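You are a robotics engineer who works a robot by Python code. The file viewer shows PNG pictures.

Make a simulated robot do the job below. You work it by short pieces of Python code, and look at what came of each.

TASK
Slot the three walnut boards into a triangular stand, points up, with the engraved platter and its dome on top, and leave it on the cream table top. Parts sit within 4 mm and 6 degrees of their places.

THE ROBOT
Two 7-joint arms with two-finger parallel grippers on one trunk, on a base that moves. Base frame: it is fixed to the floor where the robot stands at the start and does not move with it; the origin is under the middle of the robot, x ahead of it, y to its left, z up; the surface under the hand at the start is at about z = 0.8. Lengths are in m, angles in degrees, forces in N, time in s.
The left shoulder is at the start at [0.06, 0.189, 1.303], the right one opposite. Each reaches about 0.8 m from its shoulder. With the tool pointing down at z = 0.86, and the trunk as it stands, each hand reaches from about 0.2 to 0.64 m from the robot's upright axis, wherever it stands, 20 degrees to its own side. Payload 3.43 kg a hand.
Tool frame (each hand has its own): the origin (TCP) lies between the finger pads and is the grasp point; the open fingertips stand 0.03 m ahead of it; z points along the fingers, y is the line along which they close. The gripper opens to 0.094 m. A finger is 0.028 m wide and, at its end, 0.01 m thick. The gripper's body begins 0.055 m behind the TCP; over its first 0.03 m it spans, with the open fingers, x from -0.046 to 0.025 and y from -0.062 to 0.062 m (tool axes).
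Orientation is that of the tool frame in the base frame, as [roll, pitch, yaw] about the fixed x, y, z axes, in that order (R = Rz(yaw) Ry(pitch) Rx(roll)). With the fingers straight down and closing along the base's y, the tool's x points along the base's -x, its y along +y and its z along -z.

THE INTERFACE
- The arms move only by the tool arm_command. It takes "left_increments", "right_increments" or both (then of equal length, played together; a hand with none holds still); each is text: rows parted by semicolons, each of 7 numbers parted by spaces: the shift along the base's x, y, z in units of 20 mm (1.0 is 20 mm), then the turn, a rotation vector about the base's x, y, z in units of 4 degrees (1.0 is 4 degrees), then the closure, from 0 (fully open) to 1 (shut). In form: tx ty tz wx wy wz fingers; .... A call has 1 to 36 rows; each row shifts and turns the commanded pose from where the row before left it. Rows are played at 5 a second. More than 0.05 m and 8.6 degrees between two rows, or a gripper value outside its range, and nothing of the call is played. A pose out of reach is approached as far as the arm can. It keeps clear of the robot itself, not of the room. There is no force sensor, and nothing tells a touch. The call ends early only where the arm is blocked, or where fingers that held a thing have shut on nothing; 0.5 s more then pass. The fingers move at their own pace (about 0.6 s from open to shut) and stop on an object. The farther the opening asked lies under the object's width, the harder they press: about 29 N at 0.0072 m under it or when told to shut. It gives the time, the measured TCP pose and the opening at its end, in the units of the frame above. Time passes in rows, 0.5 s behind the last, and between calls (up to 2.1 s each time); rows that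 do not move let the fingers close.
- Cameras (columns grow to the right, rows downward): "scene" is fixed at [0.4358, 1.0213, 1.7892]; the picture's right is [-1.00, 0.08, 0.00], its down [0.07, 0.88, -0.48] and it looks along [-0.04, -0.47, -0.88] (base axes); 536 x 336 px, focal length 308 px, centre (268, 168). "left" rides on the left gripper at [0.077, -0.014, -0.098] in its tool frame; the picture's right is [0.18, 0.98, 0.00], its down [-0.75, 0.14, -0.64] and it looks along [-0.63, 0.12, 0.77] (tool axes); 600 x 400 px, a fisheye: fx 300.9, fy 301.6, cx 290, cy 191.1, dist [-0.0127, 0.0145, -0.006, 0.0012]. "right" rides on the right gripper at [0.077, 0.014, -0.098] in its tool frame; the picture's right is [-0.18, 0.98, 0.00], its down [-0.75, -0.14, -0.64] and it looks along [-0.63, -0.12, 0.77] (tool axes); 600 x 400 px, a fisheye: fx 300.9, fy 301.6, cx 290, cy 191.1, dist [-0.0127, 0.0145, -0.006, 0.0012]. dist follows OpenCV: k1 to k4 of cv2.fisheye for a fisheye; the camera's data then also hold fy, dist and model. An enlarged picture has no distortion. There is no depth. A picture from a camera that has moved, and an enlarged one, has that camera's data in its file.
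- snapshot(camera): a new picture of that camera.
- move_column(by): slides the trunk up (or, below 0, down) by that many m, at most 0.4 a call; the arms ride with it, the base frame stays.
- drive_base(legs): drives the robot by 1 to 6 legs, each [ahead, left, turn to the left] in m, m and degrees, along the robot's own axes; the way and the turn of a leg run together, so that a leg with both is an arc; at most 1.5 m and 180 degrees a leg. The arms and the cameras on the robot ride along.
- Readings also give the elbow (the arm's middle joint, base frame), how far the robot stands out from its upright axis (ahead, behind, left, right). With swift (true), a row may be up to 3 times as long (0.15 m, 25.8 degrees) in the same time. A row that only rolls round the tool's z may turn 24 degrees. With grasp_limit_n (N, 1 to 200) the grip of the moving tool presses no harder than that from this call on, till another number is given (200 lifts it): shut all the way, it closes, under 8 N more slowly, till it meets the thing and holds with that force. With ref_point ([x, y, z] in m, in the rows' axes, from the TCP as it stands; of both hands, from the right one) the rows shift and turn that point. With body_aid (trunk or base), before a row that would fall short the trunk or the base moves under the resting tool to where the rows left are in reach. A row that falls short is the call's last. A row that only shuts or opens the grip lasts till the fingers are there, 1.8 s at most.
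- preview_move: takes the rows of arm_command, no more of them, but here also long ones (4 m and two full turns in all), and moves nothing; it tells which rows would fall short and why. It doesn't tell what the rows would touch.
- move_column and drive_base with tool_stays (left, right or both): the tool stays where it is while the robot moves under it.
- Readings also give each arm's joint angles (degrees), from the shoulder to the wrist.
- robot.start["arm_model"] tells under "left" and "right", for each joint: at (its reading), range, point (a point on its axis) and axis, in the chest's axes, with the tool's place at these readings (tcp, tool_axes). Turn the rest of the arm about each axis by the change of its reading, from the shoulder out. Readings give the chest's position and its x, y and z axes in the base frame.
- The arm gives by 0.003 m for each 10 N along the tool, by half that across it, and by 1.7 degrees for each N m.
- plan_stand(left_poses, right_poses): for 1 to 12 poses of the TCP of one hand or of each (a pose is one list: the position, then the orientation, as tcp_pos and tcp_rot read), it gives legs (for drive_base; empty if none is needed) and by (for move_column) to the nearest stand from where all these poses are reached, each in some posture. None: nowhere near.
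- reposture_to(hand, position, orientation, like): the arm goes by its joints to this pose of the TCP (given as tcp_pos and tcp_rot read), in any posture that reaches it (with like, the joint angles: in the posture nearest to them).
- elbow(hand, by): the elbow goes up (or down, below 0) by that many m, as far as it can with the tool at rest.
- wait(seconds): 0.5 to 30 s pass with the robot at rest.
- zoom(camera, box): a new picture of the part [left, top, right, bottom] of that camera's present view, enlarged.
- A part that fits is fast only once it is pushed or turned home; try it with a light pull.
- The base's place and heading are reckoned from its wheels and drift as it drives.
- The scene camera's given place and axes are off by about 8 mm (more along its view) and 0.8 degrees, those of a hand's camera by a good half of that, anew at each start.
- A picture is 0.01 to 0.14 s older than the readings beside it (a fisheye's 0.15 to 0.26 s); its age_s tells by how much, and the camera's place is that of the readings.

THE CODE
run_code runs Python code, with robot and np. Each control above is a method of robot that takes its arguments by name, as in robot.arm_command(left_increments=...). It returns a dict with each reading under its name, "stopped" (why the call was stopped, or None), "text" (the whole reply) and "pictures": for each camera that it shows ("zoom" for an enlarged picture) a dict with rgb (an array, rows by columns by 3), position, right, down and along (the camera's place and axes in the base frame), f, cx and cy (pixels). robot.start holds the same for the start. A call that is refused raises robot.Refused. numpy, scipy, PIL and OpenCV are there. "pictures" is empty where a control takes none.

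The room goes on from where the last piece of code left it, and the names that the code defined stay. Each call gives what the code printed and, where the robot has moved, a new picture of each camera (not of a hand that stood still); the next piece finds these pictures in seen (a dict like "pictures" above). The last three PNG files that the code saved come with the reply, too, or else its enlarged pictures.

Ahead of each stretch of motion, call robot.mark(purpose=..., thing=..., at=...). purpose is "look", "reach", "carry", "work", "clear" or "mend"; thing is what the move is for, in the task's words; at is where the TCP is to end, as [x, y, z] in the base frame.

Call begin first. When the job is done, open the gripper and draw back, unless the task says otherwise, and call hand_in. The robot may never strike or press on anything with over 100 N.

Request:
begin()

```text
The code runs in /workdir/runs/start0.
clock: 0.0
left_tcp_pos: [0.1733, 0.5288, 1.0935]
left_tcp_rot: [-179.9, -0.1, 180.0]
left_finger_gap: 0.094
left_joint angles: [71.6, 21.7, 28.7, 102.7, 0.0, 26.9, -71.6]
left_elbow: [0.1251, 0.381, 1.5221]
right_tcp_pos: [0.3499, 0.0118, 1.1135]
right_tcp_rot: [-179.9, 0.0, -179.9]
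right_finger_gap: 0.0939
right_joint angles: [-34.4, 28.5, 9.3, 116.2, 0.1, 26.0, 34.4]
right_elbow: [0.2241, -0.0762, 1.547]
trunk travel left (down, up): [-0.875, 0.115]
robot x, y, heading: [0.0041, -0.0007, -0.1]
stands out: [0.404, 0.23, 0.591, 0.278]
chest position: [0.0006, 0.003, 1.3032]
chest axes: [[1.0, 0.0, -0.0008], [0.0, 1.0, -0.0017], [0.0008, 0.0017, 1.0]]
at 0 s; pictures: scene, right, left
```

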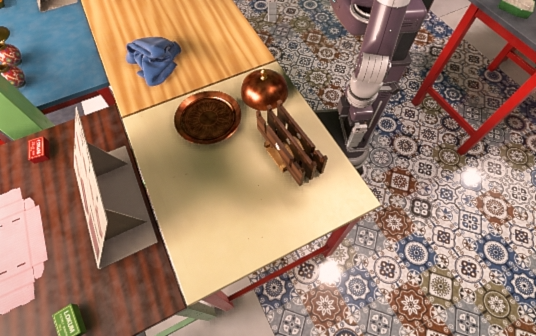

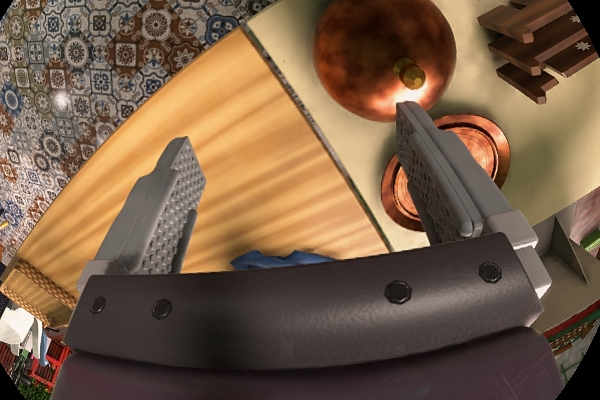

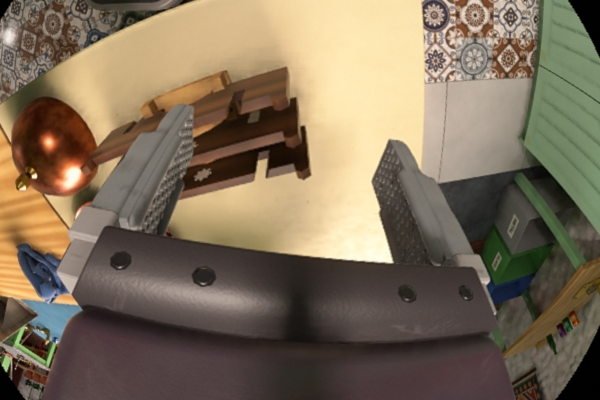

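```python
print(robot.start.keys())
print(robot.start['arm_model'])
for k,v in robot.start['pictures'].items():
    print(k,{a:b for a,b in v.items() if a!='rgb'})
z1=robot.zoom(camera='scene',box=[240,90,350,195])
z2=robot.zoom(camera='scene',box=[160,55,300,160])
z3=robot.zoom(camera='scene',box=[50,90,190,280])
print(z1['text'])
```

```text
dict_keys(['stopped', 'text', 'clock', 'left_tcp_pos', 'left_tcp_rot', 'left_finger_gap', 'left_joint angles', 'left_elbow', 'right_tcp_pos', 'right_tcp_rot', 'right_finger_gap', 'right_joint angles', 'right_elbow', 'trunk travel left (down, up)', 'robot x, y, heading', 'stands out', 'chest position', 'chest axes', 'pictures', 'arm_model'])
{'left': {'at': [71.58, 21.69, 28.65, 102.71, -0.03, 26.92, -71.56], 'range': [[-129.0, 129.0], [-18.0, 155.0], [-26.0, 95.0], [2.0, 147.0], [-164.0, 164.0], [-115.0, 55.0], [-172.0, 172.0]], 'point': [[0.0591, 0.1868, -0.0992], [0.059, 0.1867, 0.0008], [0.0774, 0.2421, 0.1484], [0.123, 0.3789, 0.2233], [0.1452, 0.4456, 0.162], [0.1717, 0.525, -0.0018], [0.1718, 0.5251, -0.0718]], 'axis': [[-0.0008, -0.0017, 1.0], [-0.9487, 0.316, -0.0002], [-0.9487, 0.316, -0.0002], [-0.9487, 0.316, -0.0002], [-0.1439, -0.4316, 0.8905], [-0.9486, 0.3164, 0.0], [-0.0008, -0.0023, 1.0]], 'slides': [False, False, False, False, False, False, False], 'tcp': [0.1719, 0.5254, -0.2068], 'tool_axes': [[-1.0, 0.0001, -0.0008], [0.0001, 1.0, 0.0023], [0.0008, 0.0023, -1.0]]}, 'right': {'at': [-34.42, 28.46, 9.33, 116.16, 0.06, 26.04, 34.36], 'range': [[-129.0, 129.0], [-18.0, 155.0], [-26.0, 95.0], [2.0, 147.0], [-164.0, 164.0], [-115.0, 55.0], [-172.0, 172.0]], 'point': [[0.0591, -0.1908, -0.0999], [0.059, -0.191, 0.0001], [0.1213, -0.1484, 0.1398], [0.2241, -0.0781, 0.2442], [0.2812, -0.0389, 0.1818], [0.348, 0.007, 0.0167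], [0.348, 0.0072, -0.0533]], 'axis': [[0.0008, 0.0017, -1.0], [-0.5653, 0.8249, 0.0009], [-0.5653, 0.8249, 0.0009], [-0.5653, 0.8249, 0.0009], [0.363, 0.2497, -0.8977], [-0.5644, 0.8255, 0.0014], [0.0007, 0.0022, -1.0]], 'slides': [False, False, False, False, False, False, False], 'tcp': [0.3481, 0.0075, -0.1883], 'tool_axes': [[-1.0, 0.0, -0.0007], [0.0, 1.0, 0.0022], [0.0007, 0.0022, -1.0]]}}
scene {'position': array([0.4358, 1.0213, 1.7892]), 'right': array([-0.9968,  0.0803,  0.    ]), 'down': array([ 0.0706,  0.8766, -0.476 ]), 'along': array([-0.0382, -0.4745, -0.8794]), 'f': 307.6, 'cx': 268.0, 'cy': 168.0, 'age_s': 0.072}
right {'position': array([0.2741, 0.0242, 1.2117]), 'right': array([ 0.1849,  0.9827, -0.0035]), 'down': array([ 0.7546, -0.1397,  0.6412]), 'along': array([ 0.6296, -0.1212, -0.7674]), 'f': 300.9, 'cx': 290.0, 'cy': 191.1, 'fy': 301.6, 'dist': array([-0.0127,  0.0145, -0.006 ,  0.0012]), 'model': 'fisheye', 'age_s': 0.195}
left {'position': array([0.0977, 0.5144, 1.1919]), 'right': array([-1.837e-01,  9.830e-01,  7.000e-04]), 'down': array([0.7543, 0.1405, 0.6414]), 'along': array([ 0.6304,  0.1184, -0.7672]), 'f': 300.9, 'cx': 290.0, 'cy': 191.1, 'fy': 301.6, 'dist': array([-0.0127,  0.0145, -0.006 ,  0.0012]), 'model': 'fisheye', 'age_s': 0.177}
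3.20 times; it has an f, cx and cy of its own
at 0 s; pictures: 002_zoom.png, 003_zoom.png, 004_zoom.png
```

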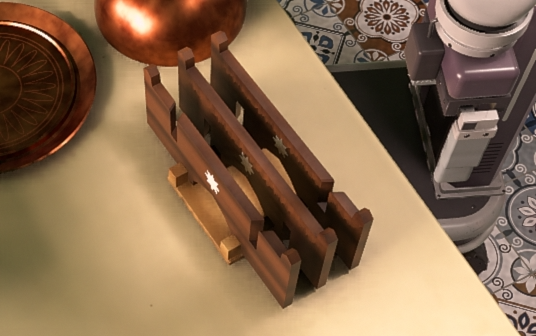

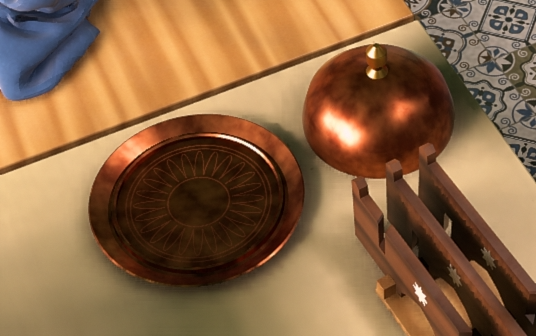

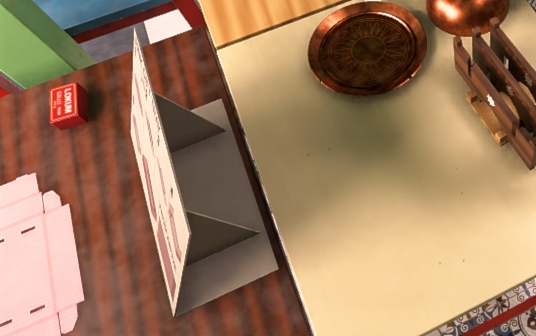

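```python
z1=robot.zoom(camera='scene',box=[248,100,338,190])
z2=robot.zoom(camera='left',box=[80,40,330,210])
z3=robot.zoom(camera='right',box=[450,0,600,120])
for z in (z1,z2,z3):
    p=z['pictures']['zoom']; print({a:b for a,b in p.items() if a!='rgb'},p['rgb'].shape)
```

```text
{'position': array([0.4358, 1.0213, 1.7892]), 'right': array([-0.9968,  0.0803,  0.    ]), 'down': array([ 0.0706,  0.8766, -0.476 ]), 'along': array([-0.0382, -0.4745, -0.8794]), 'f': 1148.5, 'cx': 174.7, 'cy': 253.9, 'age_s': 0.072} (336, 536, 3)
{'position': array([0.0977, 0.5144, 1.1919]), 'right': array([-1.837e-01,  9.830e-01,  7.000e-04]), 'down': array([0.7543, 0.1405, 0.6414]), 'along': array([ 0.6304,  0.1184, -0.7672]), 'f': 548.4, 'cx': 519.4, 'cy': 465.6, 'age_s': 0.177} (600, 600, 3)
{'position': array([0.2741, 0.0242, 1.2117]), 'right': array([ 0.1849,  0.9827, -0.0035]), 'down': array([ 0.7546, -0.1397,  0.6412]), 'along': array([ 0.6296, -0.1212, -0.7674]), 'f': 319.7, 'cx': -85.8, 'cy': 685.4, 'age_s': 0.195} (600, 600, 3)
at 0 s; pictures: 005_zoom.png, 006_zoom.png, 007_zoom.png
```

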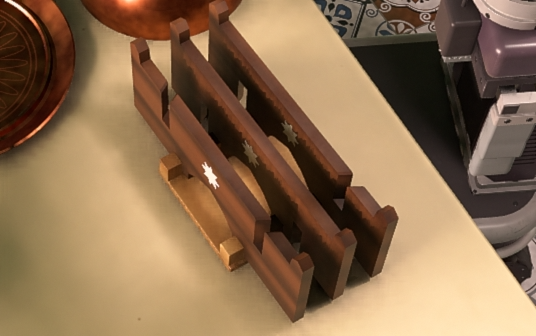

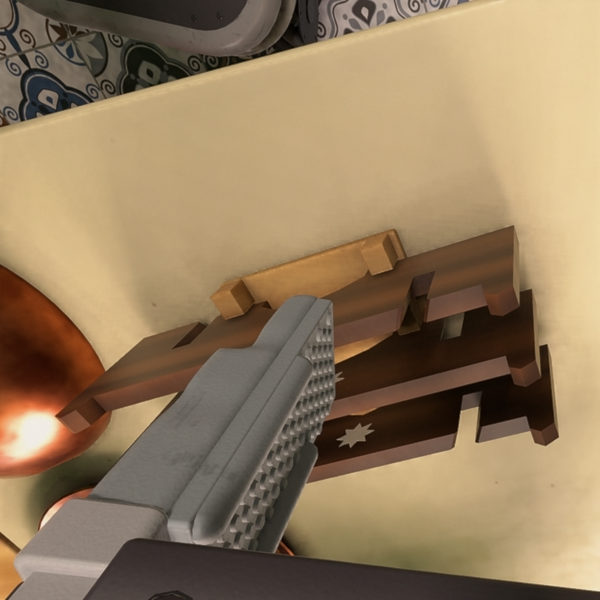

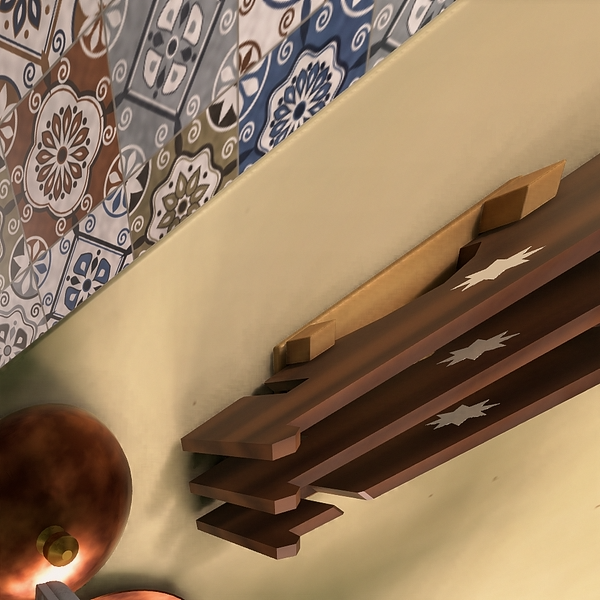

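```python
import cv2, pickle, os
from PIL import Image, ImageDraw
from scipy.spatial.transform import Rotation as Rot
from scipy.optimize import least_squares
np.set_printoptions(precision=4,suppress=True,linewidth=160)
P={}
def Z(name,cam,box):
    z=robot.zoom(camera=cam,box=box); p=z['pictures']['zoom']; p['cam']=cam; P[name]=p
    return p
def axes(p):
    M=np.array([p['right'],p['down'],p['along']]).T
    u,s,vt=np.linalg.svd(M); return u@vt
def ray(p,uv):
    u,v=uv
    x=(u-p['cx'])/p['f']; y=(v-p['cy'])/p.get('fy',p['f'])
    if p.get('model')=='fisheye':
        rd=np.hypot(x,y); th=rd; k=p['dist']
        for i in range(20): th=rd/(1+k[0]*th**2+k[1]*th**4+k[2]*th**6+k[3]*th**8)
        d=np.array([np.sin(th)*x/rd,np.sin(th)*y/rd,np.cos(th)])
    else:
        d=np.array([x,y,1.]); d/=np.linalg.norm(d)
    return np.array(p['position']),axes(p)@d
def proj(p,X):
    X=np.atleast_2d(X); c=(X-p['position'])@axes(p)
    if p.get('model')=='fisheye':
        r=np.hypot(c[:,0],c[:,1]); th=np.arctan2(r,c[:,2]); k=p['dist']
        td=th*(1+k[0]*th**2+k[1]*th**4+k[2]*th**6+k[3]*th**8)
        x=c[:,0]/r*td; y=c[:,1]/r*td
    else: x=c[:,0]/c[:,2]; y=c[:,1]/c[:,2]
    return np.c_[x*p['f']+p['cx'],y*p.get('fy',p['f'])+p['cy']]
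def onz(p,uv,z):
    o,d=ray(p,uv); return o+d*(z-o[2])/d[2]
def tri(obs):
    A=np.zeros((3,3));b=np.zeros(3);rs=[]
    for p,uv in obs:
        o,d=ray(p,uv); M=np.eye(3)-np.outer(d,d); A+=M;b+=M@o; rs.append((o,M))
    X=np.linalg.solve(A,b); return X,[round(1000*np.linalg.norm(M@(X-o)),1) for o,M in rs]
def show(name,fn=None,scale=2,gamma=0.7,grid=50,crop=None):
    im=P[name]['rgb'].astype(np.float32)/255
    im=(im**gamma*255).astype(np.uint8)
    x0,y0=0,0
    if crop: x0,y0,x1,y1=crop; im=im[y0:y1,x0:x1]
    im=cv2.resize(im,None,fx=scale,fy=scale,interpolation=cv2.INTER_CUBIC)
    I=Image.fromarray(im); I.save((fn or name)+'.png')
for k,v in robot.start['pictures'].items(): P['0'+k]=dict(v,cam=k)
Z('s1','scene',[240,96,329,152]); Z('s2','scene',[255,135,344,191]); Z('l1','left',[225,55,335,185])
show('s1');show('s2');show('l1')
```

```text
at 0 s; pictures: s1.png, s2.png, l1.png
```

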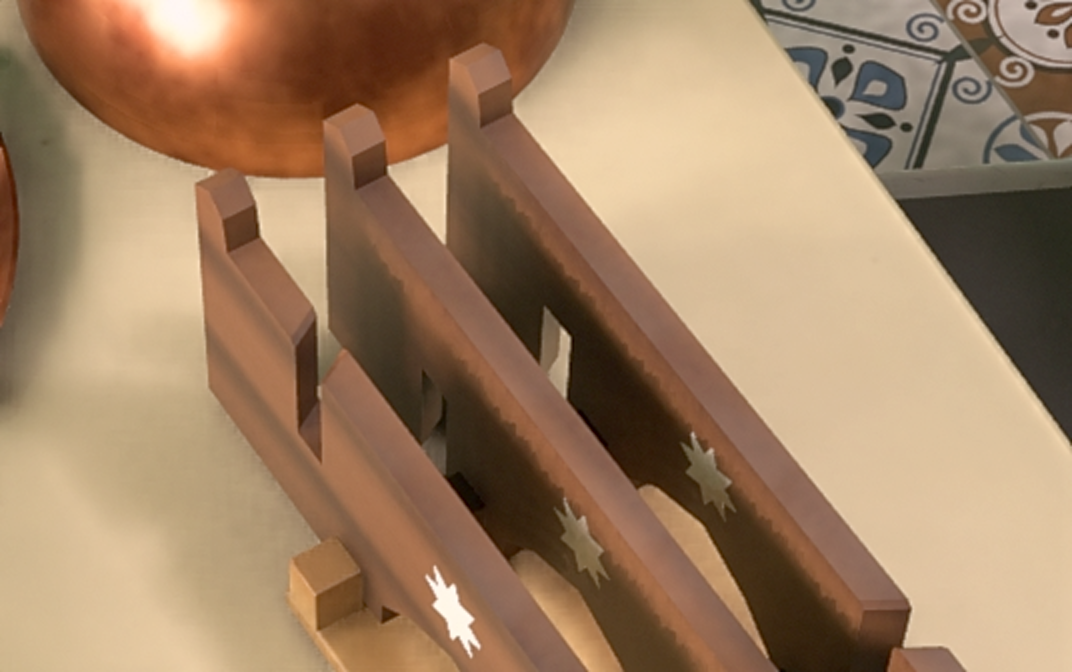

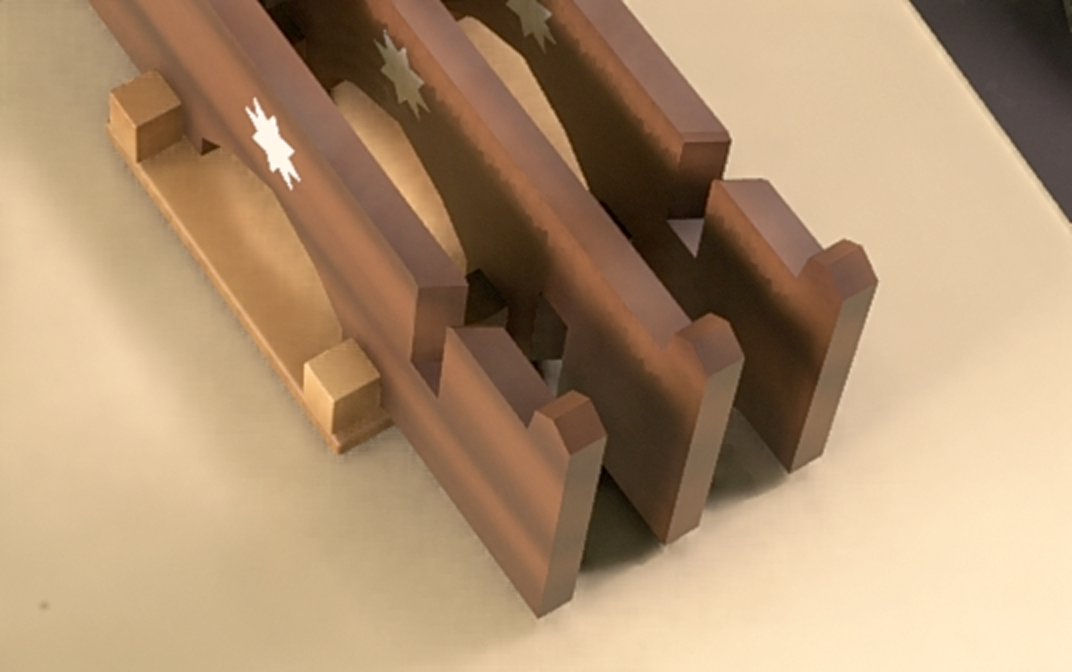

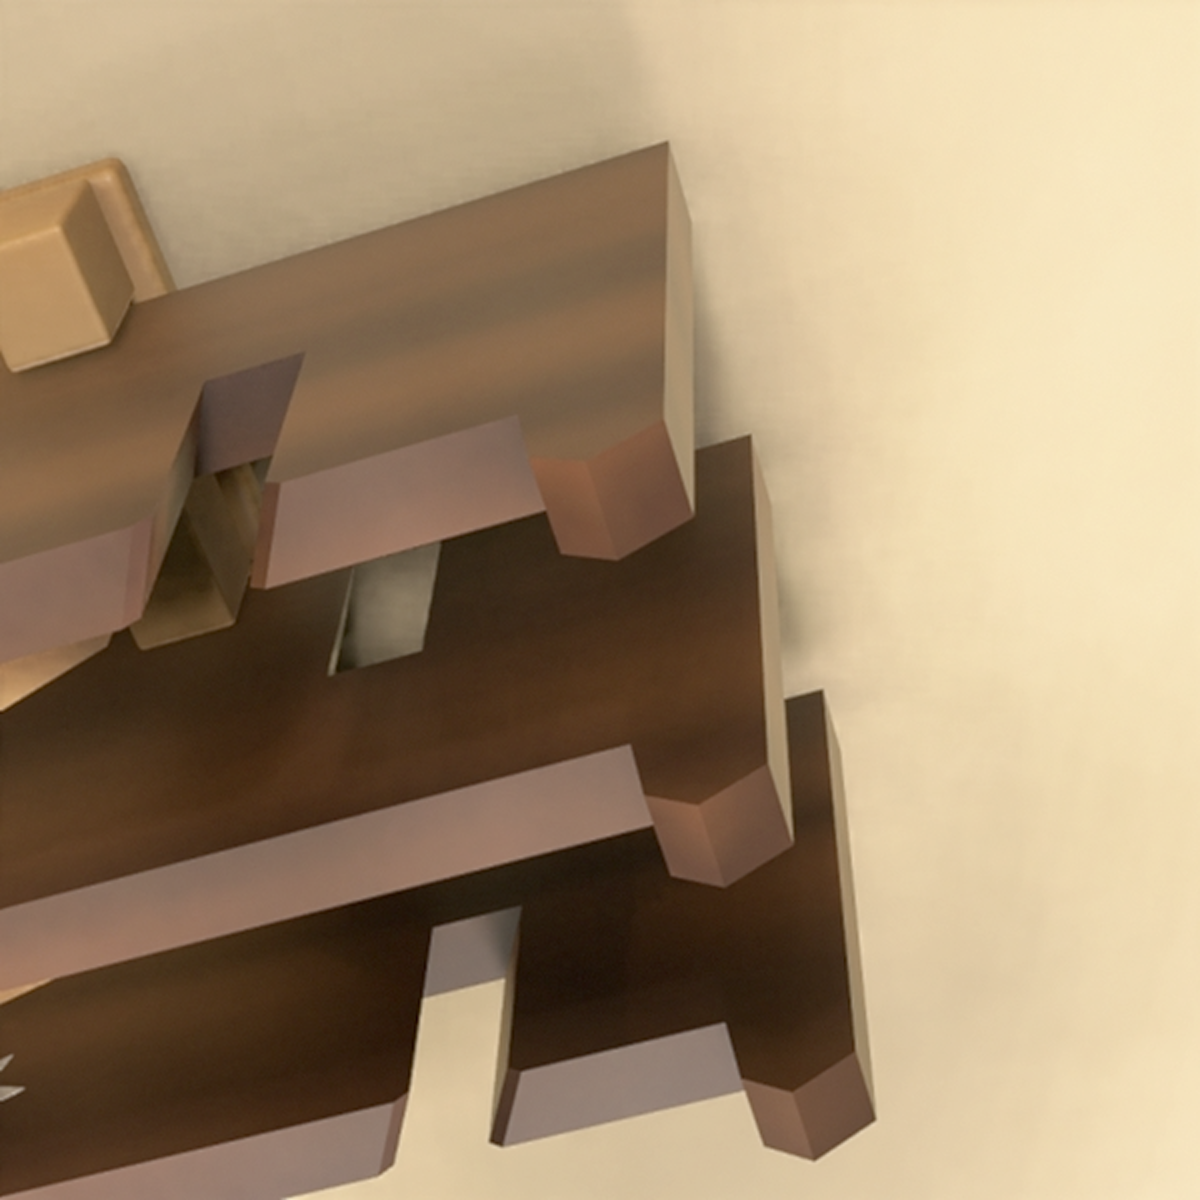

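```python
Z('r1','right',[465,0,575,110]); Z('r2','right',[500,0,600,100]); Z('l2','left',[80,80,180,180])
show('r1');show('r2');show('l2')
```

```text
at 0 s; pictures: r1.png, r2.png, l2.png
```

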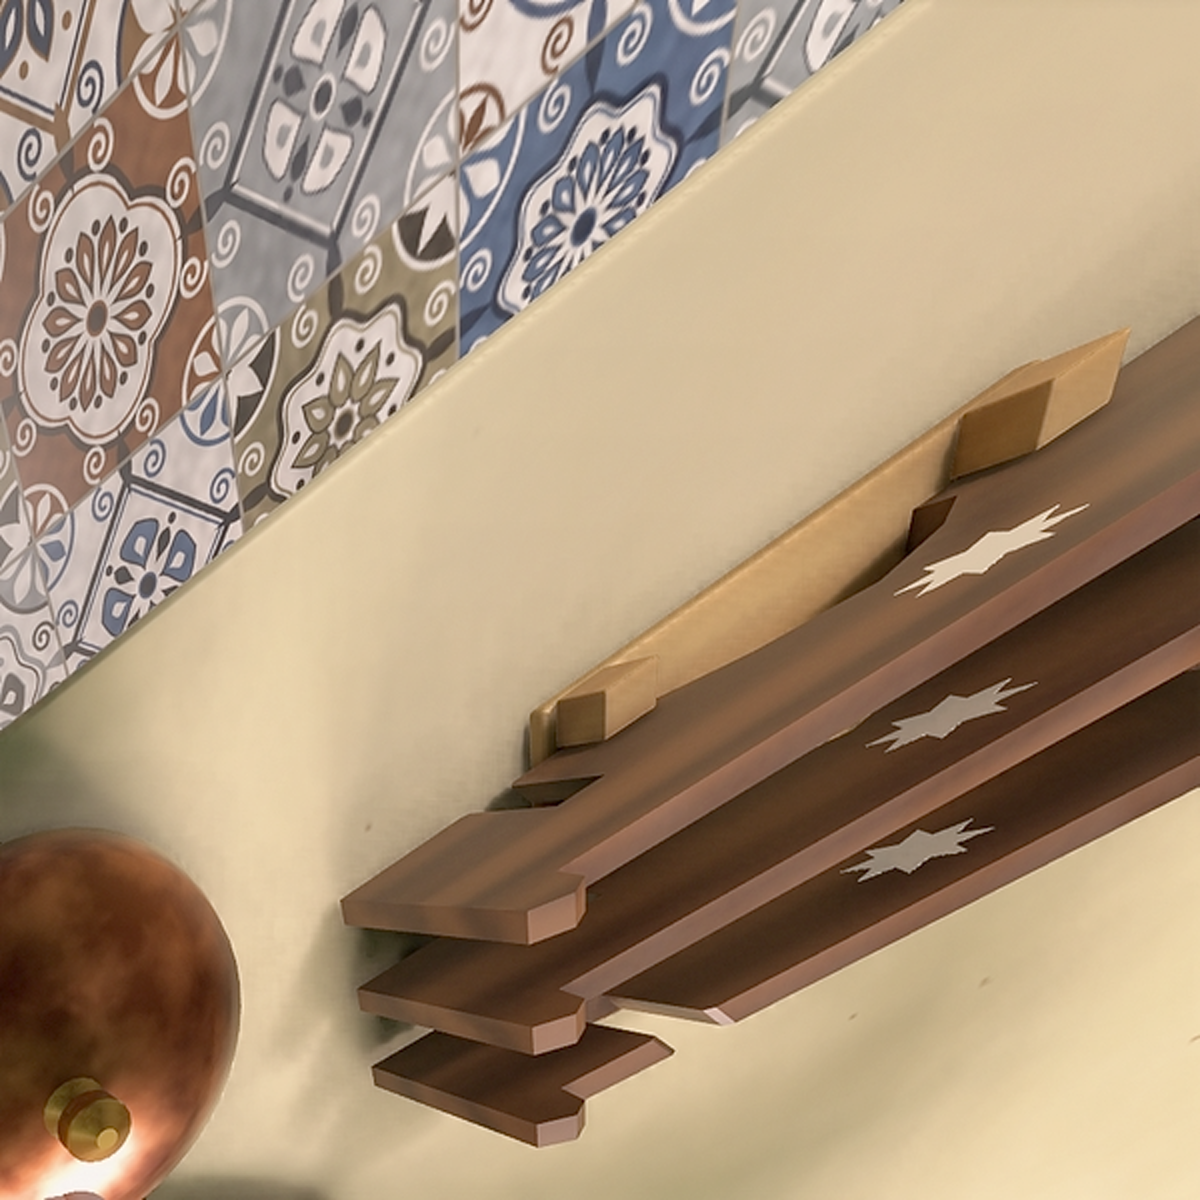

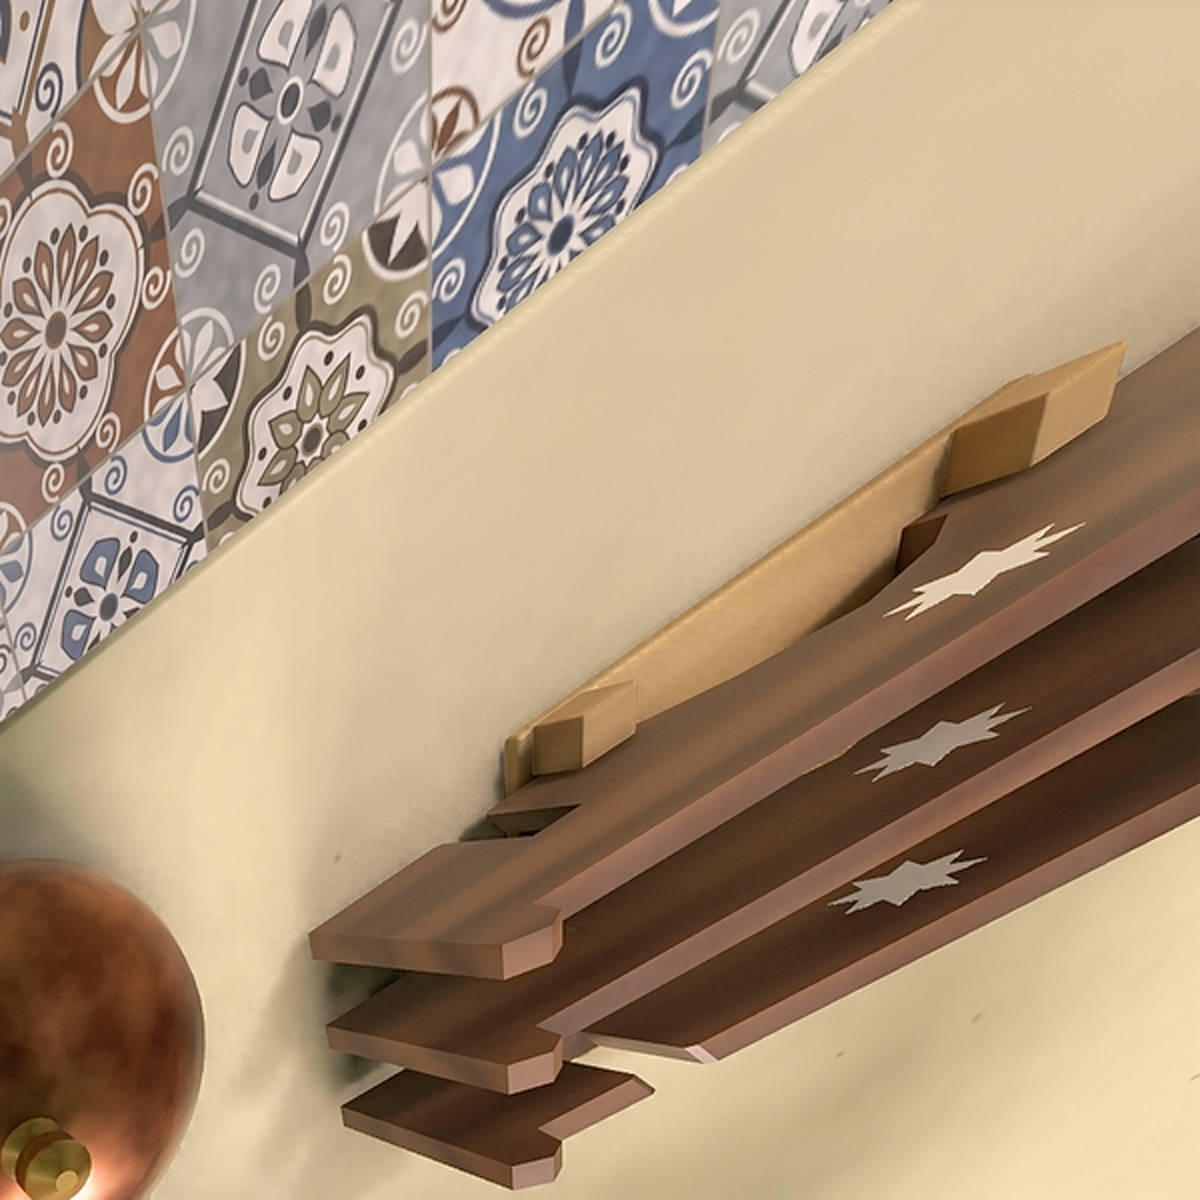

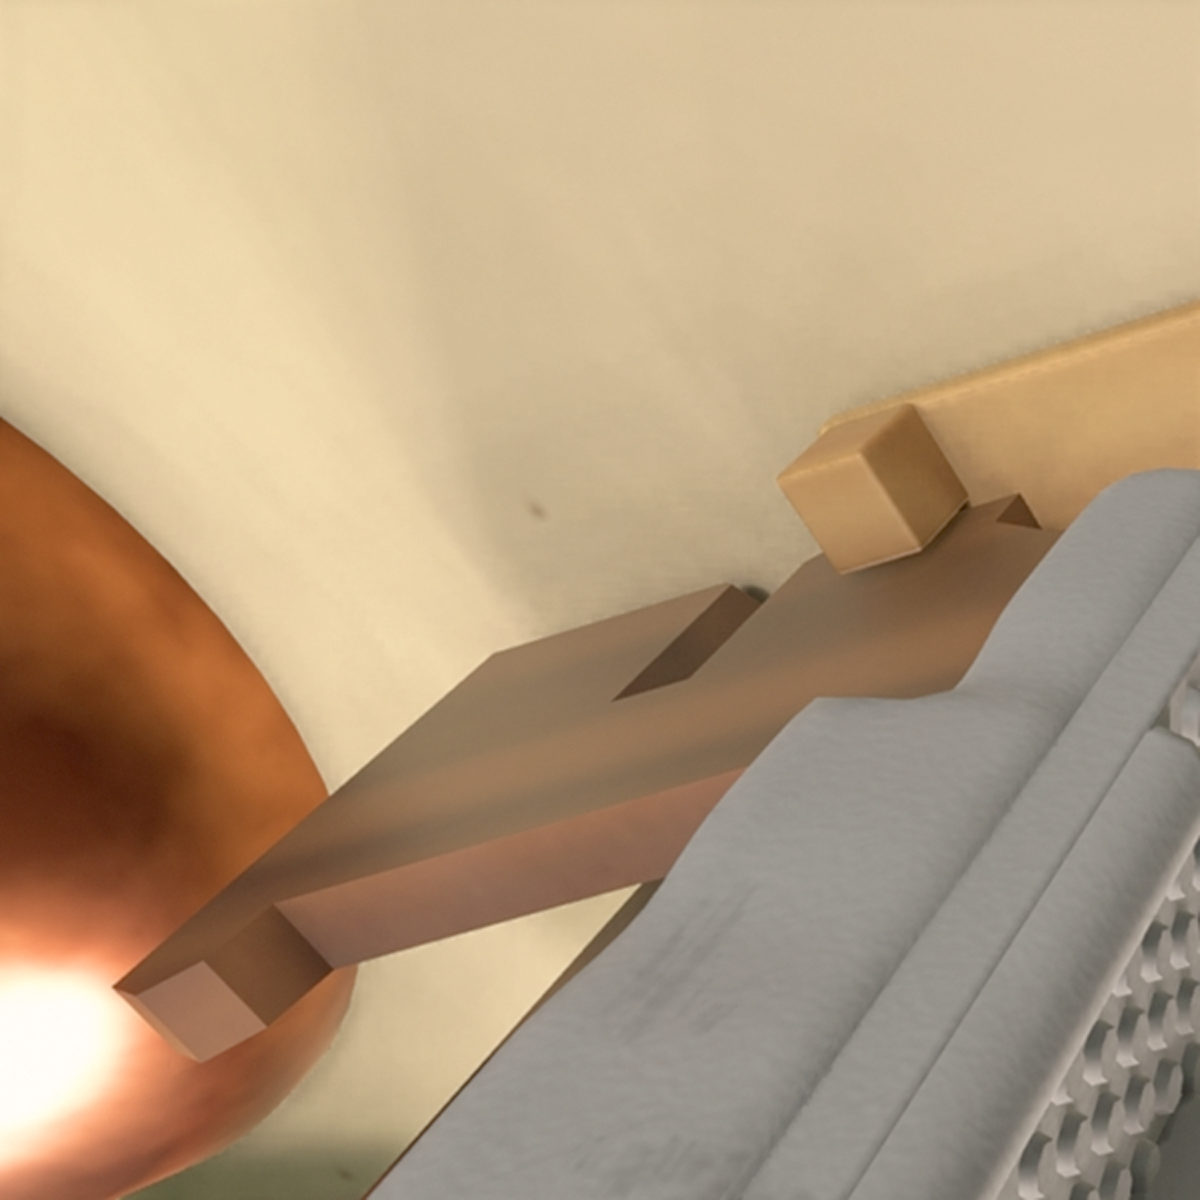

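```python
# parameter store
par={}; sig={}
def addp(n,v,s): par[n]=np.atleast_1d(np.array(v,float)); sig[n]=(np.atleast_1d(np.array(v,float)).copy(),np.ones_like(par[n])*s)
addp('cam_scene',np.zeros(6),np.array([.006,.006,.010,.010,.010,.010]))
addp('cam_left',np.zeros(6),np.array([.003,.003,.005,.006,.006,.006]))
addp('cam_right',np.zeros(6),np.array([.003,.003,.005,.006,.006,.006]))
for n,v in dict(L=.125,t=.012,H=.075,hw=.015,Hs=.088,Hp=.095,s=.07,sw=.015,Hd=.0375,Hu=.0375).items(): addp(n,v,.05)
addp('A',[.43,.39,.805,np.radians(117),0,0],np.array([.1,.1,.1,.5,.02,.003]))
addp('B',[.40,.38,.805,np.radians(117),0,0],np.array([.1,.1,.1,.5,.02,.003]))
addp('C',[.37,.37,.805,np.radians(117),0,0],np.array([.1,.1,.1,.5,.02,.003]))
def cor(p,q=None):
    q=q or par
    c=q['cam_'+p['cam']]; M=axes(p)
    if p.get('pose') and ('pose_'+p['pose']) in q: c=c+q['pose_'+p['pose']]
    M2=M@Rot.from_rotvec(c[3:]).as_matrix()
    r=dict(p); r['position']=p['position']+M@c[:3]; r['right'],r['down'],r['along']=M2.T
    return r
def bframe(b):
    # columns: u, v(=-w), h
    R=Rot.from_euler('z',b[3]).as_matrix()@Rot.from_rotvec([b[4],b[5],0]).as_matrix()
    return b[:3],R
def bw(b,pts):
    o,R=bframe(b); pts=np.atleast_2d(pts)*[1,-1,1]; return o+pts@R.T
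T30=np.tan(np.radians(30))
def feat(q,bn,kind,e,w):
    g=lambda n:q[n][0]
    L,t,H,hw,Hs,Hp,s,sw=[g(n) for n in 'L t H hw Hs Hp s sw'.split()]
    ww=w*t/2; sl=SL[bn][0 if e<0 else 1]*ww*T30
    u,h={'bot':(L,0),'os':(L,Hs),'pk':(L-hw/2,Hp),'is':(L-hw,Hs),'ib':(L-hw,H),
         'ui':(s-sw/2+sl,g('Hu')),'uo':(s+sw/2+sl,g('Hu')),'di':(s-sw/2+sl,g('Hd')),'do':(s+sw/2+sl,g('Hd'))}[kind]
    return np.array([e*u,ww,h])
# slant: +1 means that the slot lies farther from the middle on the +w face
SL={'A':[-1,-1],'B':[-1,-1],'C':[-1,-1]}
obs=[]
def O(pic,bn,e,lst):
    for k,w,x,y in lst: obs.append((pic,bn,k,e,w,np.array([x/2,y/2])))
O('s1','A',-1,[('os',1,196,185),('os',-1,229,168),('is',1,223,219),('is',-1,256,204),('ib',1,227,252),('ib',-1,260,236),('bot',1,209,386)])
O('s1','B',-1,[('os',1,324,120),('os',-1,358,103),('is',1,352,155),('is',-1,385,139),('ib',1,355,190),('ib',-1,387,174)])
O('s1','C',-1,[('os',1,450,59),('os',-1,483,43),('is',1,479,93),('is',-1,512,78),('ib',1,480,127),('ib',-1,512,112)])
O('s2','A',1,[('bot',1,538,618),('bot',-1,572,600),('os',1,571,455),('os',-1,606,437),('pk',1,553,418),('pk',-1,588,399)])
O('s2','B',1,[('bot',1,667,545),('bot',-1,699,526),('os',1,709,377),('os',-1,744,358),('pk',1,693,341),('pk',-1,727,322)])
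O('s2','C',1,[('bot',1,790,473),('bot',-1,822,456),('os',1,843,299),('os',-1,877,280),('pk',1,828,265),('pk',-1,862,247)])
O('l1','C',1,[('bot',-1,668,141),('bot',1,692,222),('os',-1,664,421),('os',1,694,515),('pk',-1,586,461),('pk',1,617,560),('is',-1,531,457),('is',1,562,554),('ib',-1,517,415)])
O('l1','B',1,[('bot',-1,751,434),('os',-1,766,765),('os',1,793,842),('pk',-1,698,805),('pk',1,724,886),('is',-1,647,795),('is',1,672,876),('ib',-1,631,744)])
O('l1','A',1,[('bot',-1,822,689),('os',-1,855,1052),('os',1,876,1119),('pk',-1,793,1092),('pk',1,815,1160),('is',-1,743,1079),('is',1,765,1146),('ib',-1,725,1022)])
O('l2','C',-1,[('bot',-1,495,654),('os',-1,114,988),('pk',-1,137,995),('is',-1,204,961),('pk',1,201,1062),('is',1,267,1027),('ib',-1,275,905),('ib',1,333,967)])
O('r1','C',-1,[('bot',-1,342,900),('bot',1,344,923),('os',-1,527,911),('os',1,530,944),('ib',-1,559,869)])
O('r1','B',-1,[('bot',-1,359,990),('bot',1,361,1011),('os',-1,531,1027),('os',1,534,1055),('ib',-1,560,989)])
O('r1','A',-1,[('bot',-1,373,1067),('bot',1,375,1086),('os',-1,537,1124),('os',1,539,1146),('ib',-1,563,1089)])
def solve(names,resfn,loss='soft_l1',verbose=True):
    sizes=[len(par[n]) for n in names]; idx=np.cumsum([0]+sizes)
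    x0=np.concatenate([par[n] for n in names])
    def unpack(x):
        q=dict(par)
        for i,n in enumerate(names): q[n]=x[idx[i]:idx[i+1]]
        return q
    def f(x):
        q=unpack(x); r=resfn(q)
        if loss!='linear': r=np.sign(r)*np.sqrt(2*(np.sqrt(1+r*r)-1)+1e-18)
        return np.concatenate([r]+[(q[n]-sig[n][0])/sig[n][1] for n in names])
    r=least_squares(f,x0,x_scale='jac',max_nfev=40)
    q=unpack(r.x); sd=np.sqrt(np.diag(np.linalg.inv(r.jac.T@r.jac)))
    for i,n in enumerate(names):
        par[n]=q[n].copy()
        if verbose: print(n,par[n],'+-',sd[idx[i]:idx[i+1]])
    return resfn(q)
def res_pts(q):
    cs={}; out=[]
    for pic,bn,k,e,w,uv in obs:
        if pic not in cs: cs[pic]=cor(P[pic],q)
        out.append(proj(cs[pic],bw(q[bn],feat(q,bn[0],k,e,w)))[0]-uv)
    return np.concatenate(out)/0.8
r=solve('cam_scene cam_left cam_right L t H hw Hs Hp A B C'.split(),res_pts)
print(np.std(r),np.abs(r).max())
def onface(pic,uv2,bn,w):
    o,d=ray(cor(P[pic]),np.array(uv2)/2); c,R=bframe(par[bn]); o=(o-c)@R*[1,-1,1]; d=d@R*[1,-1,1]
    return (o+d*(w*par['t'][0]/2-o[1])/d[1])*1000
for a in [('l1',(204,381),'C',-1),('l1',(305,351),'C',-1),('l1',(328,676),'B',-1),('l1',(423,651),'B',-1),('l1',(433,927),'A',-1),('l1',(522,906),'A',-1),('l2',(612,701),'C',-1),('l2',(690,678),'C',-1),('l2',(729,585),'C',-1),
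 ('l1',(521,1071),'A',-1),('l1',(503,1146),'A',1),('l1',(508,1067),'A',-1),('l1',(490,1141),'A',1),('l1',(394,1102),'A',-1),('l1',(380,1175),'A',1),
 ('s2',(416,287),'A',1),('s2',(467,286),'A',-1),('s1',(299,429),'A',1),('s1',(321,461),'A',1),('s1',(422,368),'B',1),('s1',(545,305),'C',1),('s1',(572,338),'C',1),('s2',(541,291),'B',1),('s2',(568,327),'B',1),
 ('s2',(201,155),'A',1),('s2',(202,138),'A',1),('s2',(232,152),'A',1),('s2',(270,187),'A',1),('s2',(316,268),'A',1),('s2',(341,325),'A',1),('s2',(273,143),'A',1)]:
    print(a,onface(*a))
```

```text
cam_scene [ 0.0036 -0.0034 -0.0007 -0.0041 -0.0102  0.0078] +- [0.0039 0.0039 0.0065 0.0031 0.0035 0.0041]
cam_left [ 0.001   0.0011 -0.0022  0.0012 -0.      0.0021] +- [0.0025 0.0023 0.0033 0.0039 0.003  0.0033]
cam_right [-0.0003 -0.0003  0.0058  0.0055 -0.0052 -0.0039] +- [0.0027 0.0024 0.0035 0.0037 0.0043 0.0042]
L [0.1461] +- [0.001]
t [0.0117] +- [0.0001]
H [0.0895] +- [0.0007]
hw [0.0171] +- [0.0002]
Hs [0.1039] +- [0.0008]
Hp [0.1098] +- [0.0009]
A [ 0.3575  0.445   0.8129  2.0363 -0.0021  0.0004] +- [0.0033 0.0025 0.0042 0.004  0.0043 0.0018]
B [ 0.3171  0.4247  0.813   2.0369 -0.0018  0.0002] +- [0.0032 0.0025 0.0042 0.004  0.0042 0.0018]
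C [ 0.277   0.4046  0.8128  2.0366 -0.0023  0.0003] +- [0.0031 0.0025 0.0042 0.0039 0.004  0.0018]
1.7854949895284908 8.250240632801109
('l1', (204, 381), 'C', -1) [80.9622 -5.8485 43.9241]
('l1', (305, 351), 'C', -1) [95.5858 -5.8485 43.9863]
('l1', (328, 676), 'B', -1) [81.405  -5.8485 44.9155]
('l1', (423, 651), 'B', -1) [96.1281 -5.8485 45.2559]
('l1', (433, 927), 'A', -1) [81.1774 -5.8485 44.3098]
('l1', (522, 906), 'A', -1) [95.9148 -5.8485 44.7549]
('l2', (612, 701), 'C', -1) [-96.3987  -5.8485  43.9386]
('l2', (690, 678), 'C', -1) [-81.7819  -5.8485  44.0757]
('l2', (729, 585), 'C', -1) [-96.8911  -5.8485   1.4006]
('l1', (521, 1071), 'A', -1) [98.1517 -5.8485 89.5805]
('l1', (503, 1146), 'A', 1) [91.4628  5.8485 89.9292]
('l1', (508, 1067), 'A', -1) [96.1029 -5.8485 87.8051]
('l1', (490, 1141), 'A', 1) [89.3441  5.8485 87.9509]
('l1', (394, 1102), 'A', -1) [78.9888 -5.8485 89.6963]
('l1', (380, 1175), 'A', 1) [72.4557  5.8485 89.9454]
('s2', (416, 287), 'A', 1) [73.4613  5.8485 85.8976]
('s2', (467, 286), 'A', -1) [81.3171 -5.8485 87.3685]
('s1', (299, 429), 'A', 1) [-88.1823   5.8485  46.7988]
('s1', (321, 461), 'A', 1) [-75.2559   5.8485  45.6156]
('s1', (422, 368), 'B', 1) [-89.2835   5.8485  44.1002]
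('s1', (545, 305), 'C', 1) [-88.909    5.8485  45.094 ]
('s1', (572, 338), 'C', 1) [-73.5526   5.8485  45.6188]
('s2', (541, 291), 'B', 1) [74.7882  5.8485 44.1153]
('s2', (568, 327), 'B', 1) [88.711   5.8485 43.784 ]
('s2', (201, 155), 'A', 1) [-40.5254   5.8485  -0.0779]
('s2', (202, 138), 'A', 1) [-39.9288   5.8485  10.6363]
('s2', (232, 152), 'A', 1) [-22.6092   5.8485  26.0423]
('s2', (270, 187), 'A', 1) [-1.2683  5.8485 35.3719]
('s2', (316, 268), 'A', 1) [24.7699  5.8485 25.3194]
('s2', (341, 325), 'A', 1) [39.3263  5.8485 12.6411]
('s2', (273, 143), 'A', 1) [-0.3991  5.8485 61.1973]
at 0 s; pictures: none, as the robot has not moved
```

```python
rr=r.reshape(-1,2)*0.8
for o,x in zip(obs,rr):
    if np.hypot(*x)>2: print(o[:5],x)
sc=cor(P['0scene'])
for uv in [(123,118),(277,62),(381,205),(187,305),(208,117),(264,90),(100,268),(157,243),(126,147)]: print(uv,onz(sc,uv,0.805))
Z('s3','scene',[163,88,253,146]); Z('s4','scene',[220,60,309,116]); Z('r3','right',[375,105,520,240])
show('s3');show('s4');show('r3')
```

```text
('l1', 'C', 'is', 1, -1) [-6.3584  2.2932]
('l1', 'C', 'is', 1, 1) [-5.6848  0.5722]
('l1', 'C', 'ib', 1, -1) [ 3.7916 -0.9659]
('l1', 'B', 'is', 1, -1) [-6.6002  1.5707]
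('l1', 'B', 'is', 1, 1) [-5.5867  0.0734]
('l1', 'B', 'ib', 1, -1) [ 2.3273 -0.8667]
('l1', 'A', 'is', 1, -1) [-5.6028  0.8139]
('l1', 'A', 'is', 1, 1) [-5.1978  0.3195]
('l1', 'A', 'ib', 1, -1) [ 2.7133 -0.8131]
('l2', 'C', 'is', -1, -1) [ 4.057  -0.6583]
('l2', 'C', 'is', -1, 1) [ 3.7173 -1.3622]
('r1', 'C', 'ib', -1, -1) [-2.7496  1.6777]
('r1', 'A', 'ib', -1, -1) [-2.0401 -0.0313]
(123, 118) [0.9623 0.2119 0.805 ]
(277, 62) [ 0.3168 -0.0402  0.805 ]
(381, 205) [0.0299 0.6675 0.805 ]
(187, 305) [0.6765 0.9261 0.805 ]
(208, 117) [0.6214 0.2384 0.805 ]
(264, 90) [0.3871 0.1179 0.805 ]
(100, 268) [0.9522 0.7969 0.805 ]
(157, 243) [0.7811 0.7331 0.805 ]
(126, 147) [0.9315 0.3524 0.805 ]
at 0 s; pictures: s3.png, s4.png, r3.png
```

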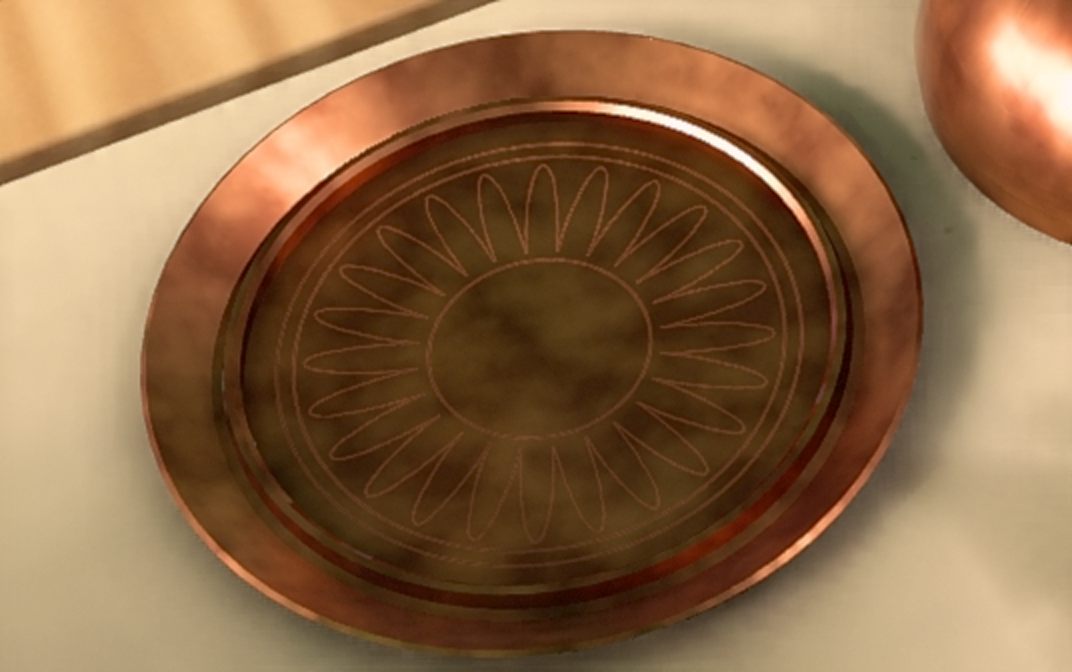

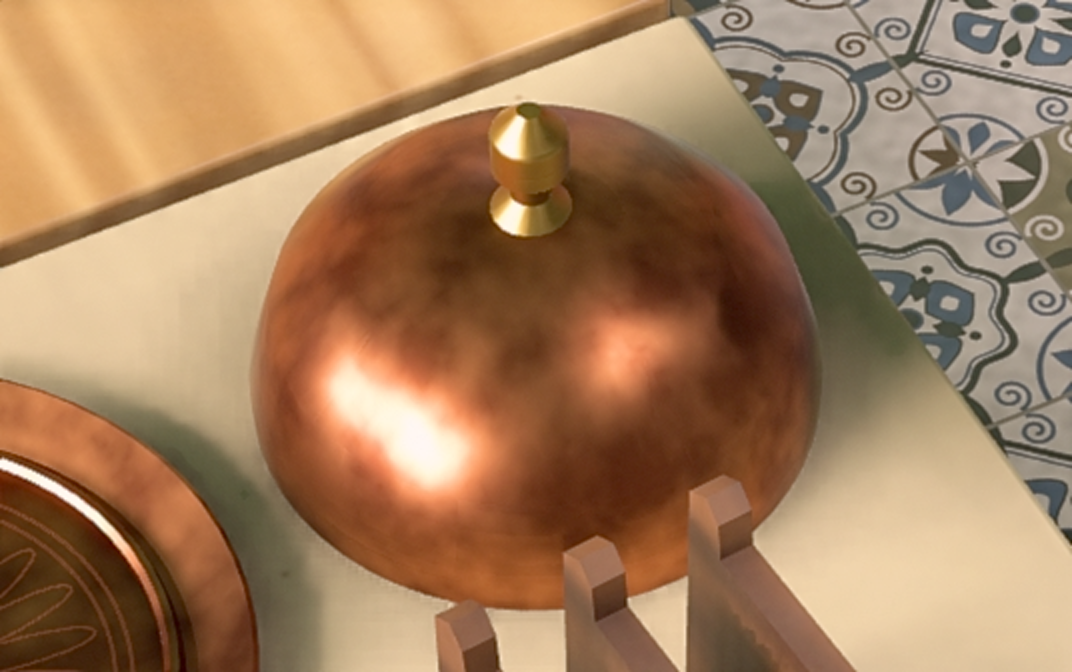

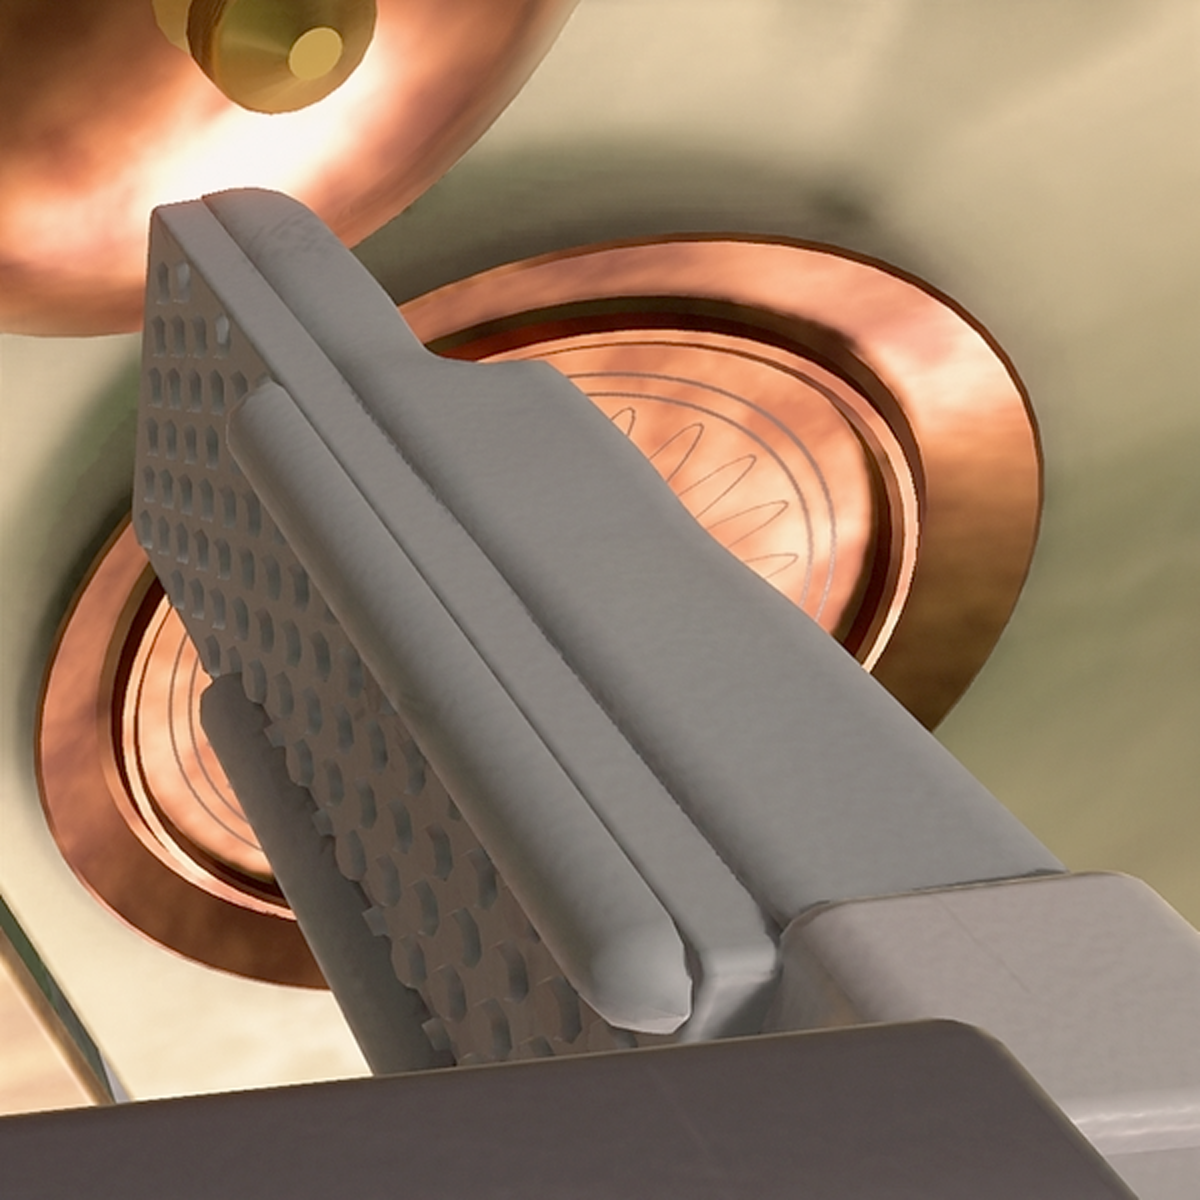

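```python
addp('hb',.018,.05)
def feat(q,bn,kind,e,w):
    g=lambda n:q[n][0]
    L,t,H,hw,Hs,Hp,s,sw,hb=[g(n) for n in 'L t H hw Hs Hp s sw hb'.split()]
    ww=w*t/2; sl=-ww*T30; c=0.002
    u,h={'bot':(L,0),'os':(L,Hs),'pk':(L-hb/2,Hp),'is':(L-hw,Hs),'ib':(L-hb,H),
         'ui':(s-sw/2+sl,g('Hu')),'uo':(s+sw/2+sl,g('Hu')),'di':(s-sw/2+sl,g('Hd')),'do':(s+sw/2+sl,g('Hd'))}[kind]
    return np.array([e*u,ww,h])
O('l1','C',1,[('ui',-1,204,381),('uo',-1,305,351)]);O('l1','B',1,[('di',-1,328,676),('do',-1,423,651)]);O('l1','A',1,[('ui',-1,433,927),('uo',-1,522,906)]);O('l2','C',-1,[('do',-1,612,701),('di',-1,690,678)])
r=solve('cam_scene cam_left cam_right L t H hw hb Hs Hp s sw Hu Hd A B C'.split(),res_pts)
print(np.std(r),np.abs(r).max())
s3=cor(P['s3']); r3=cor(P['r3']); s4=cor(P['s4']); r1=cor(P['r1'])
h=lambda a:np.array(a)/2
print('knob top',tri([(s4,h((528,110))),(r3,h((315,53))),(r1,h((108,1140)))]))
def circfit(sets,x0,fixc=None):
    def f(x):
        c=x[:2] if fixc is None else fixc
        return [ (np.linalg.norm(onz(p,h(uv),x[2])[:2]-c)-x[3])*1000 for p,l in sets for uv in l]
    r=least_squares(f,x0); return r.x,np.round(r.fun,1)
rim_s=[(141,370),(170,251),(250,143),(400,56),(570,30),(700,47),(830,118),(900,215),(923,305),(895,430),(800,554),(650,635),(480,658),(330,627),(210,548),(155,450)]
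rim_r=[(700,233),(820,245),(940,295),(1020,385),(1044,480),(1020,600),(950,710),(560,250),(420,296),(110,540),(50,660),(35,760),(60,875),(150,950),(300,988)]
print('rim',circfit([(s3,rim_s),(r3,rim_r)],[.62,.24,.83,.12]))
eng_s=[(276,365),(803,333),(560,141),(520,567),(330,240),(700,169)]
eng_r=[(620,372),(720,386),(800,445),(836,530),(825,600),(168,720),(185,800)]
print('engr outer',circfit([(s3,eng_s),(r3,eng_r)],[.62,.24,.81,.09]))
print('engr centre',[onz(s3,h((539,348)),z) for z in (.805,.81,.815)])
Z('s5','scene',[270,0,470,200]); show('s5')
Z('s6','scene',[170,100,215,128]); show('s6')
Z('r4','right',[440,108,515,183]); show('r4')
```

```text
cam_scene [ 0.0019 -0.0042 -0.0006 -0.005  -0.0083  0.0075] +- [0.0039 0.0039 0.0065 0.003  0.0035 0.0041]
cam_left [ 0.0011  0.0009 -0.0021  0.0012  0.0007  0.002 ] +- [0.0025 0.0023 0.0033 0.0038 0.0029 0.0033]
cam_right [-0.0002 -0.0004  0.0052  0.0053 -0.0038 -0.0042] +- [0.0027 0.0024 0.0035 0.0037 0.0042 0.0042]
L [0.1459] +- [0.001]
t [0.0117] +- [0.0001]
H [0.0897] +- [0.0007]
hw [0.0158] +- [0.0001]
hb [0.0179] +- [0.0002]
Hs [0.1037] +- [0.0008]
Hp [0.1096] +- [0.0009]
s [0.085] +- [0.0006]
sw [0.0146] +- [0.0002]
Hu [0.0444] +- [0.0005]
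Hd [0.0447] +- [0.0005]
A [ 0.357   0.4456  0.8133  2.0367 -0.0015  0.0008] +- [0.0033 0.0025 0.0041 0.004  0.0042 0.0018]
B [ 0.3168  0.4254  0.8133  2.0372 -0.0023  0.0004] +- [0.0032 0.0025 0.0041 0.004  0.0041 0.0018]
C [ 0.2765  0.4051  0.8132  2.0367 -0.002   0.0003] +- [0.0031 0.0025 0.0042 0.0039 0.0039 0.0017]
0.5706739709648866 1.558165998253287
knob top (array([0.3849, 0.1303, 0.9321]), [np.float64(0.2), np.float64(0.4), np.float64(0.3)])
rim (array([0.6193, 0.2469, 0.8199, 0.1332]), array([-1.2, -0.7,  1. ,  0.9, -0.9, -0. , -0.4, -0.9,  0.2,  0.3,  1.7,  1.5,  0.3, -0.4, -0.4, -1.7, -0. , -0.4, -0.7, -0.6, -0. ,  0.6, -0.3,  0.3,  0.4,
       -1. , -1.4, -0.9,  3.2,  2.2, -0.6]))
engr outer (array([0.6186, 0.2462, 0.8085, 0.0909]), array([-0.8, -0.4, -0.7,  0.5, -0.4,  0.8, -0.4,  0.4, -0.6,  0.3,  0.2, -1. ,  2. ]))
engr centre [array([0.6195, 0.2446, 0.805 ]), array([0.6185, 0.2485, 0.81  ]), array([0.6176, 0.2525, 0.815 ])]
at 0 s; pictures: s5.png, s6.png, r4.png
```

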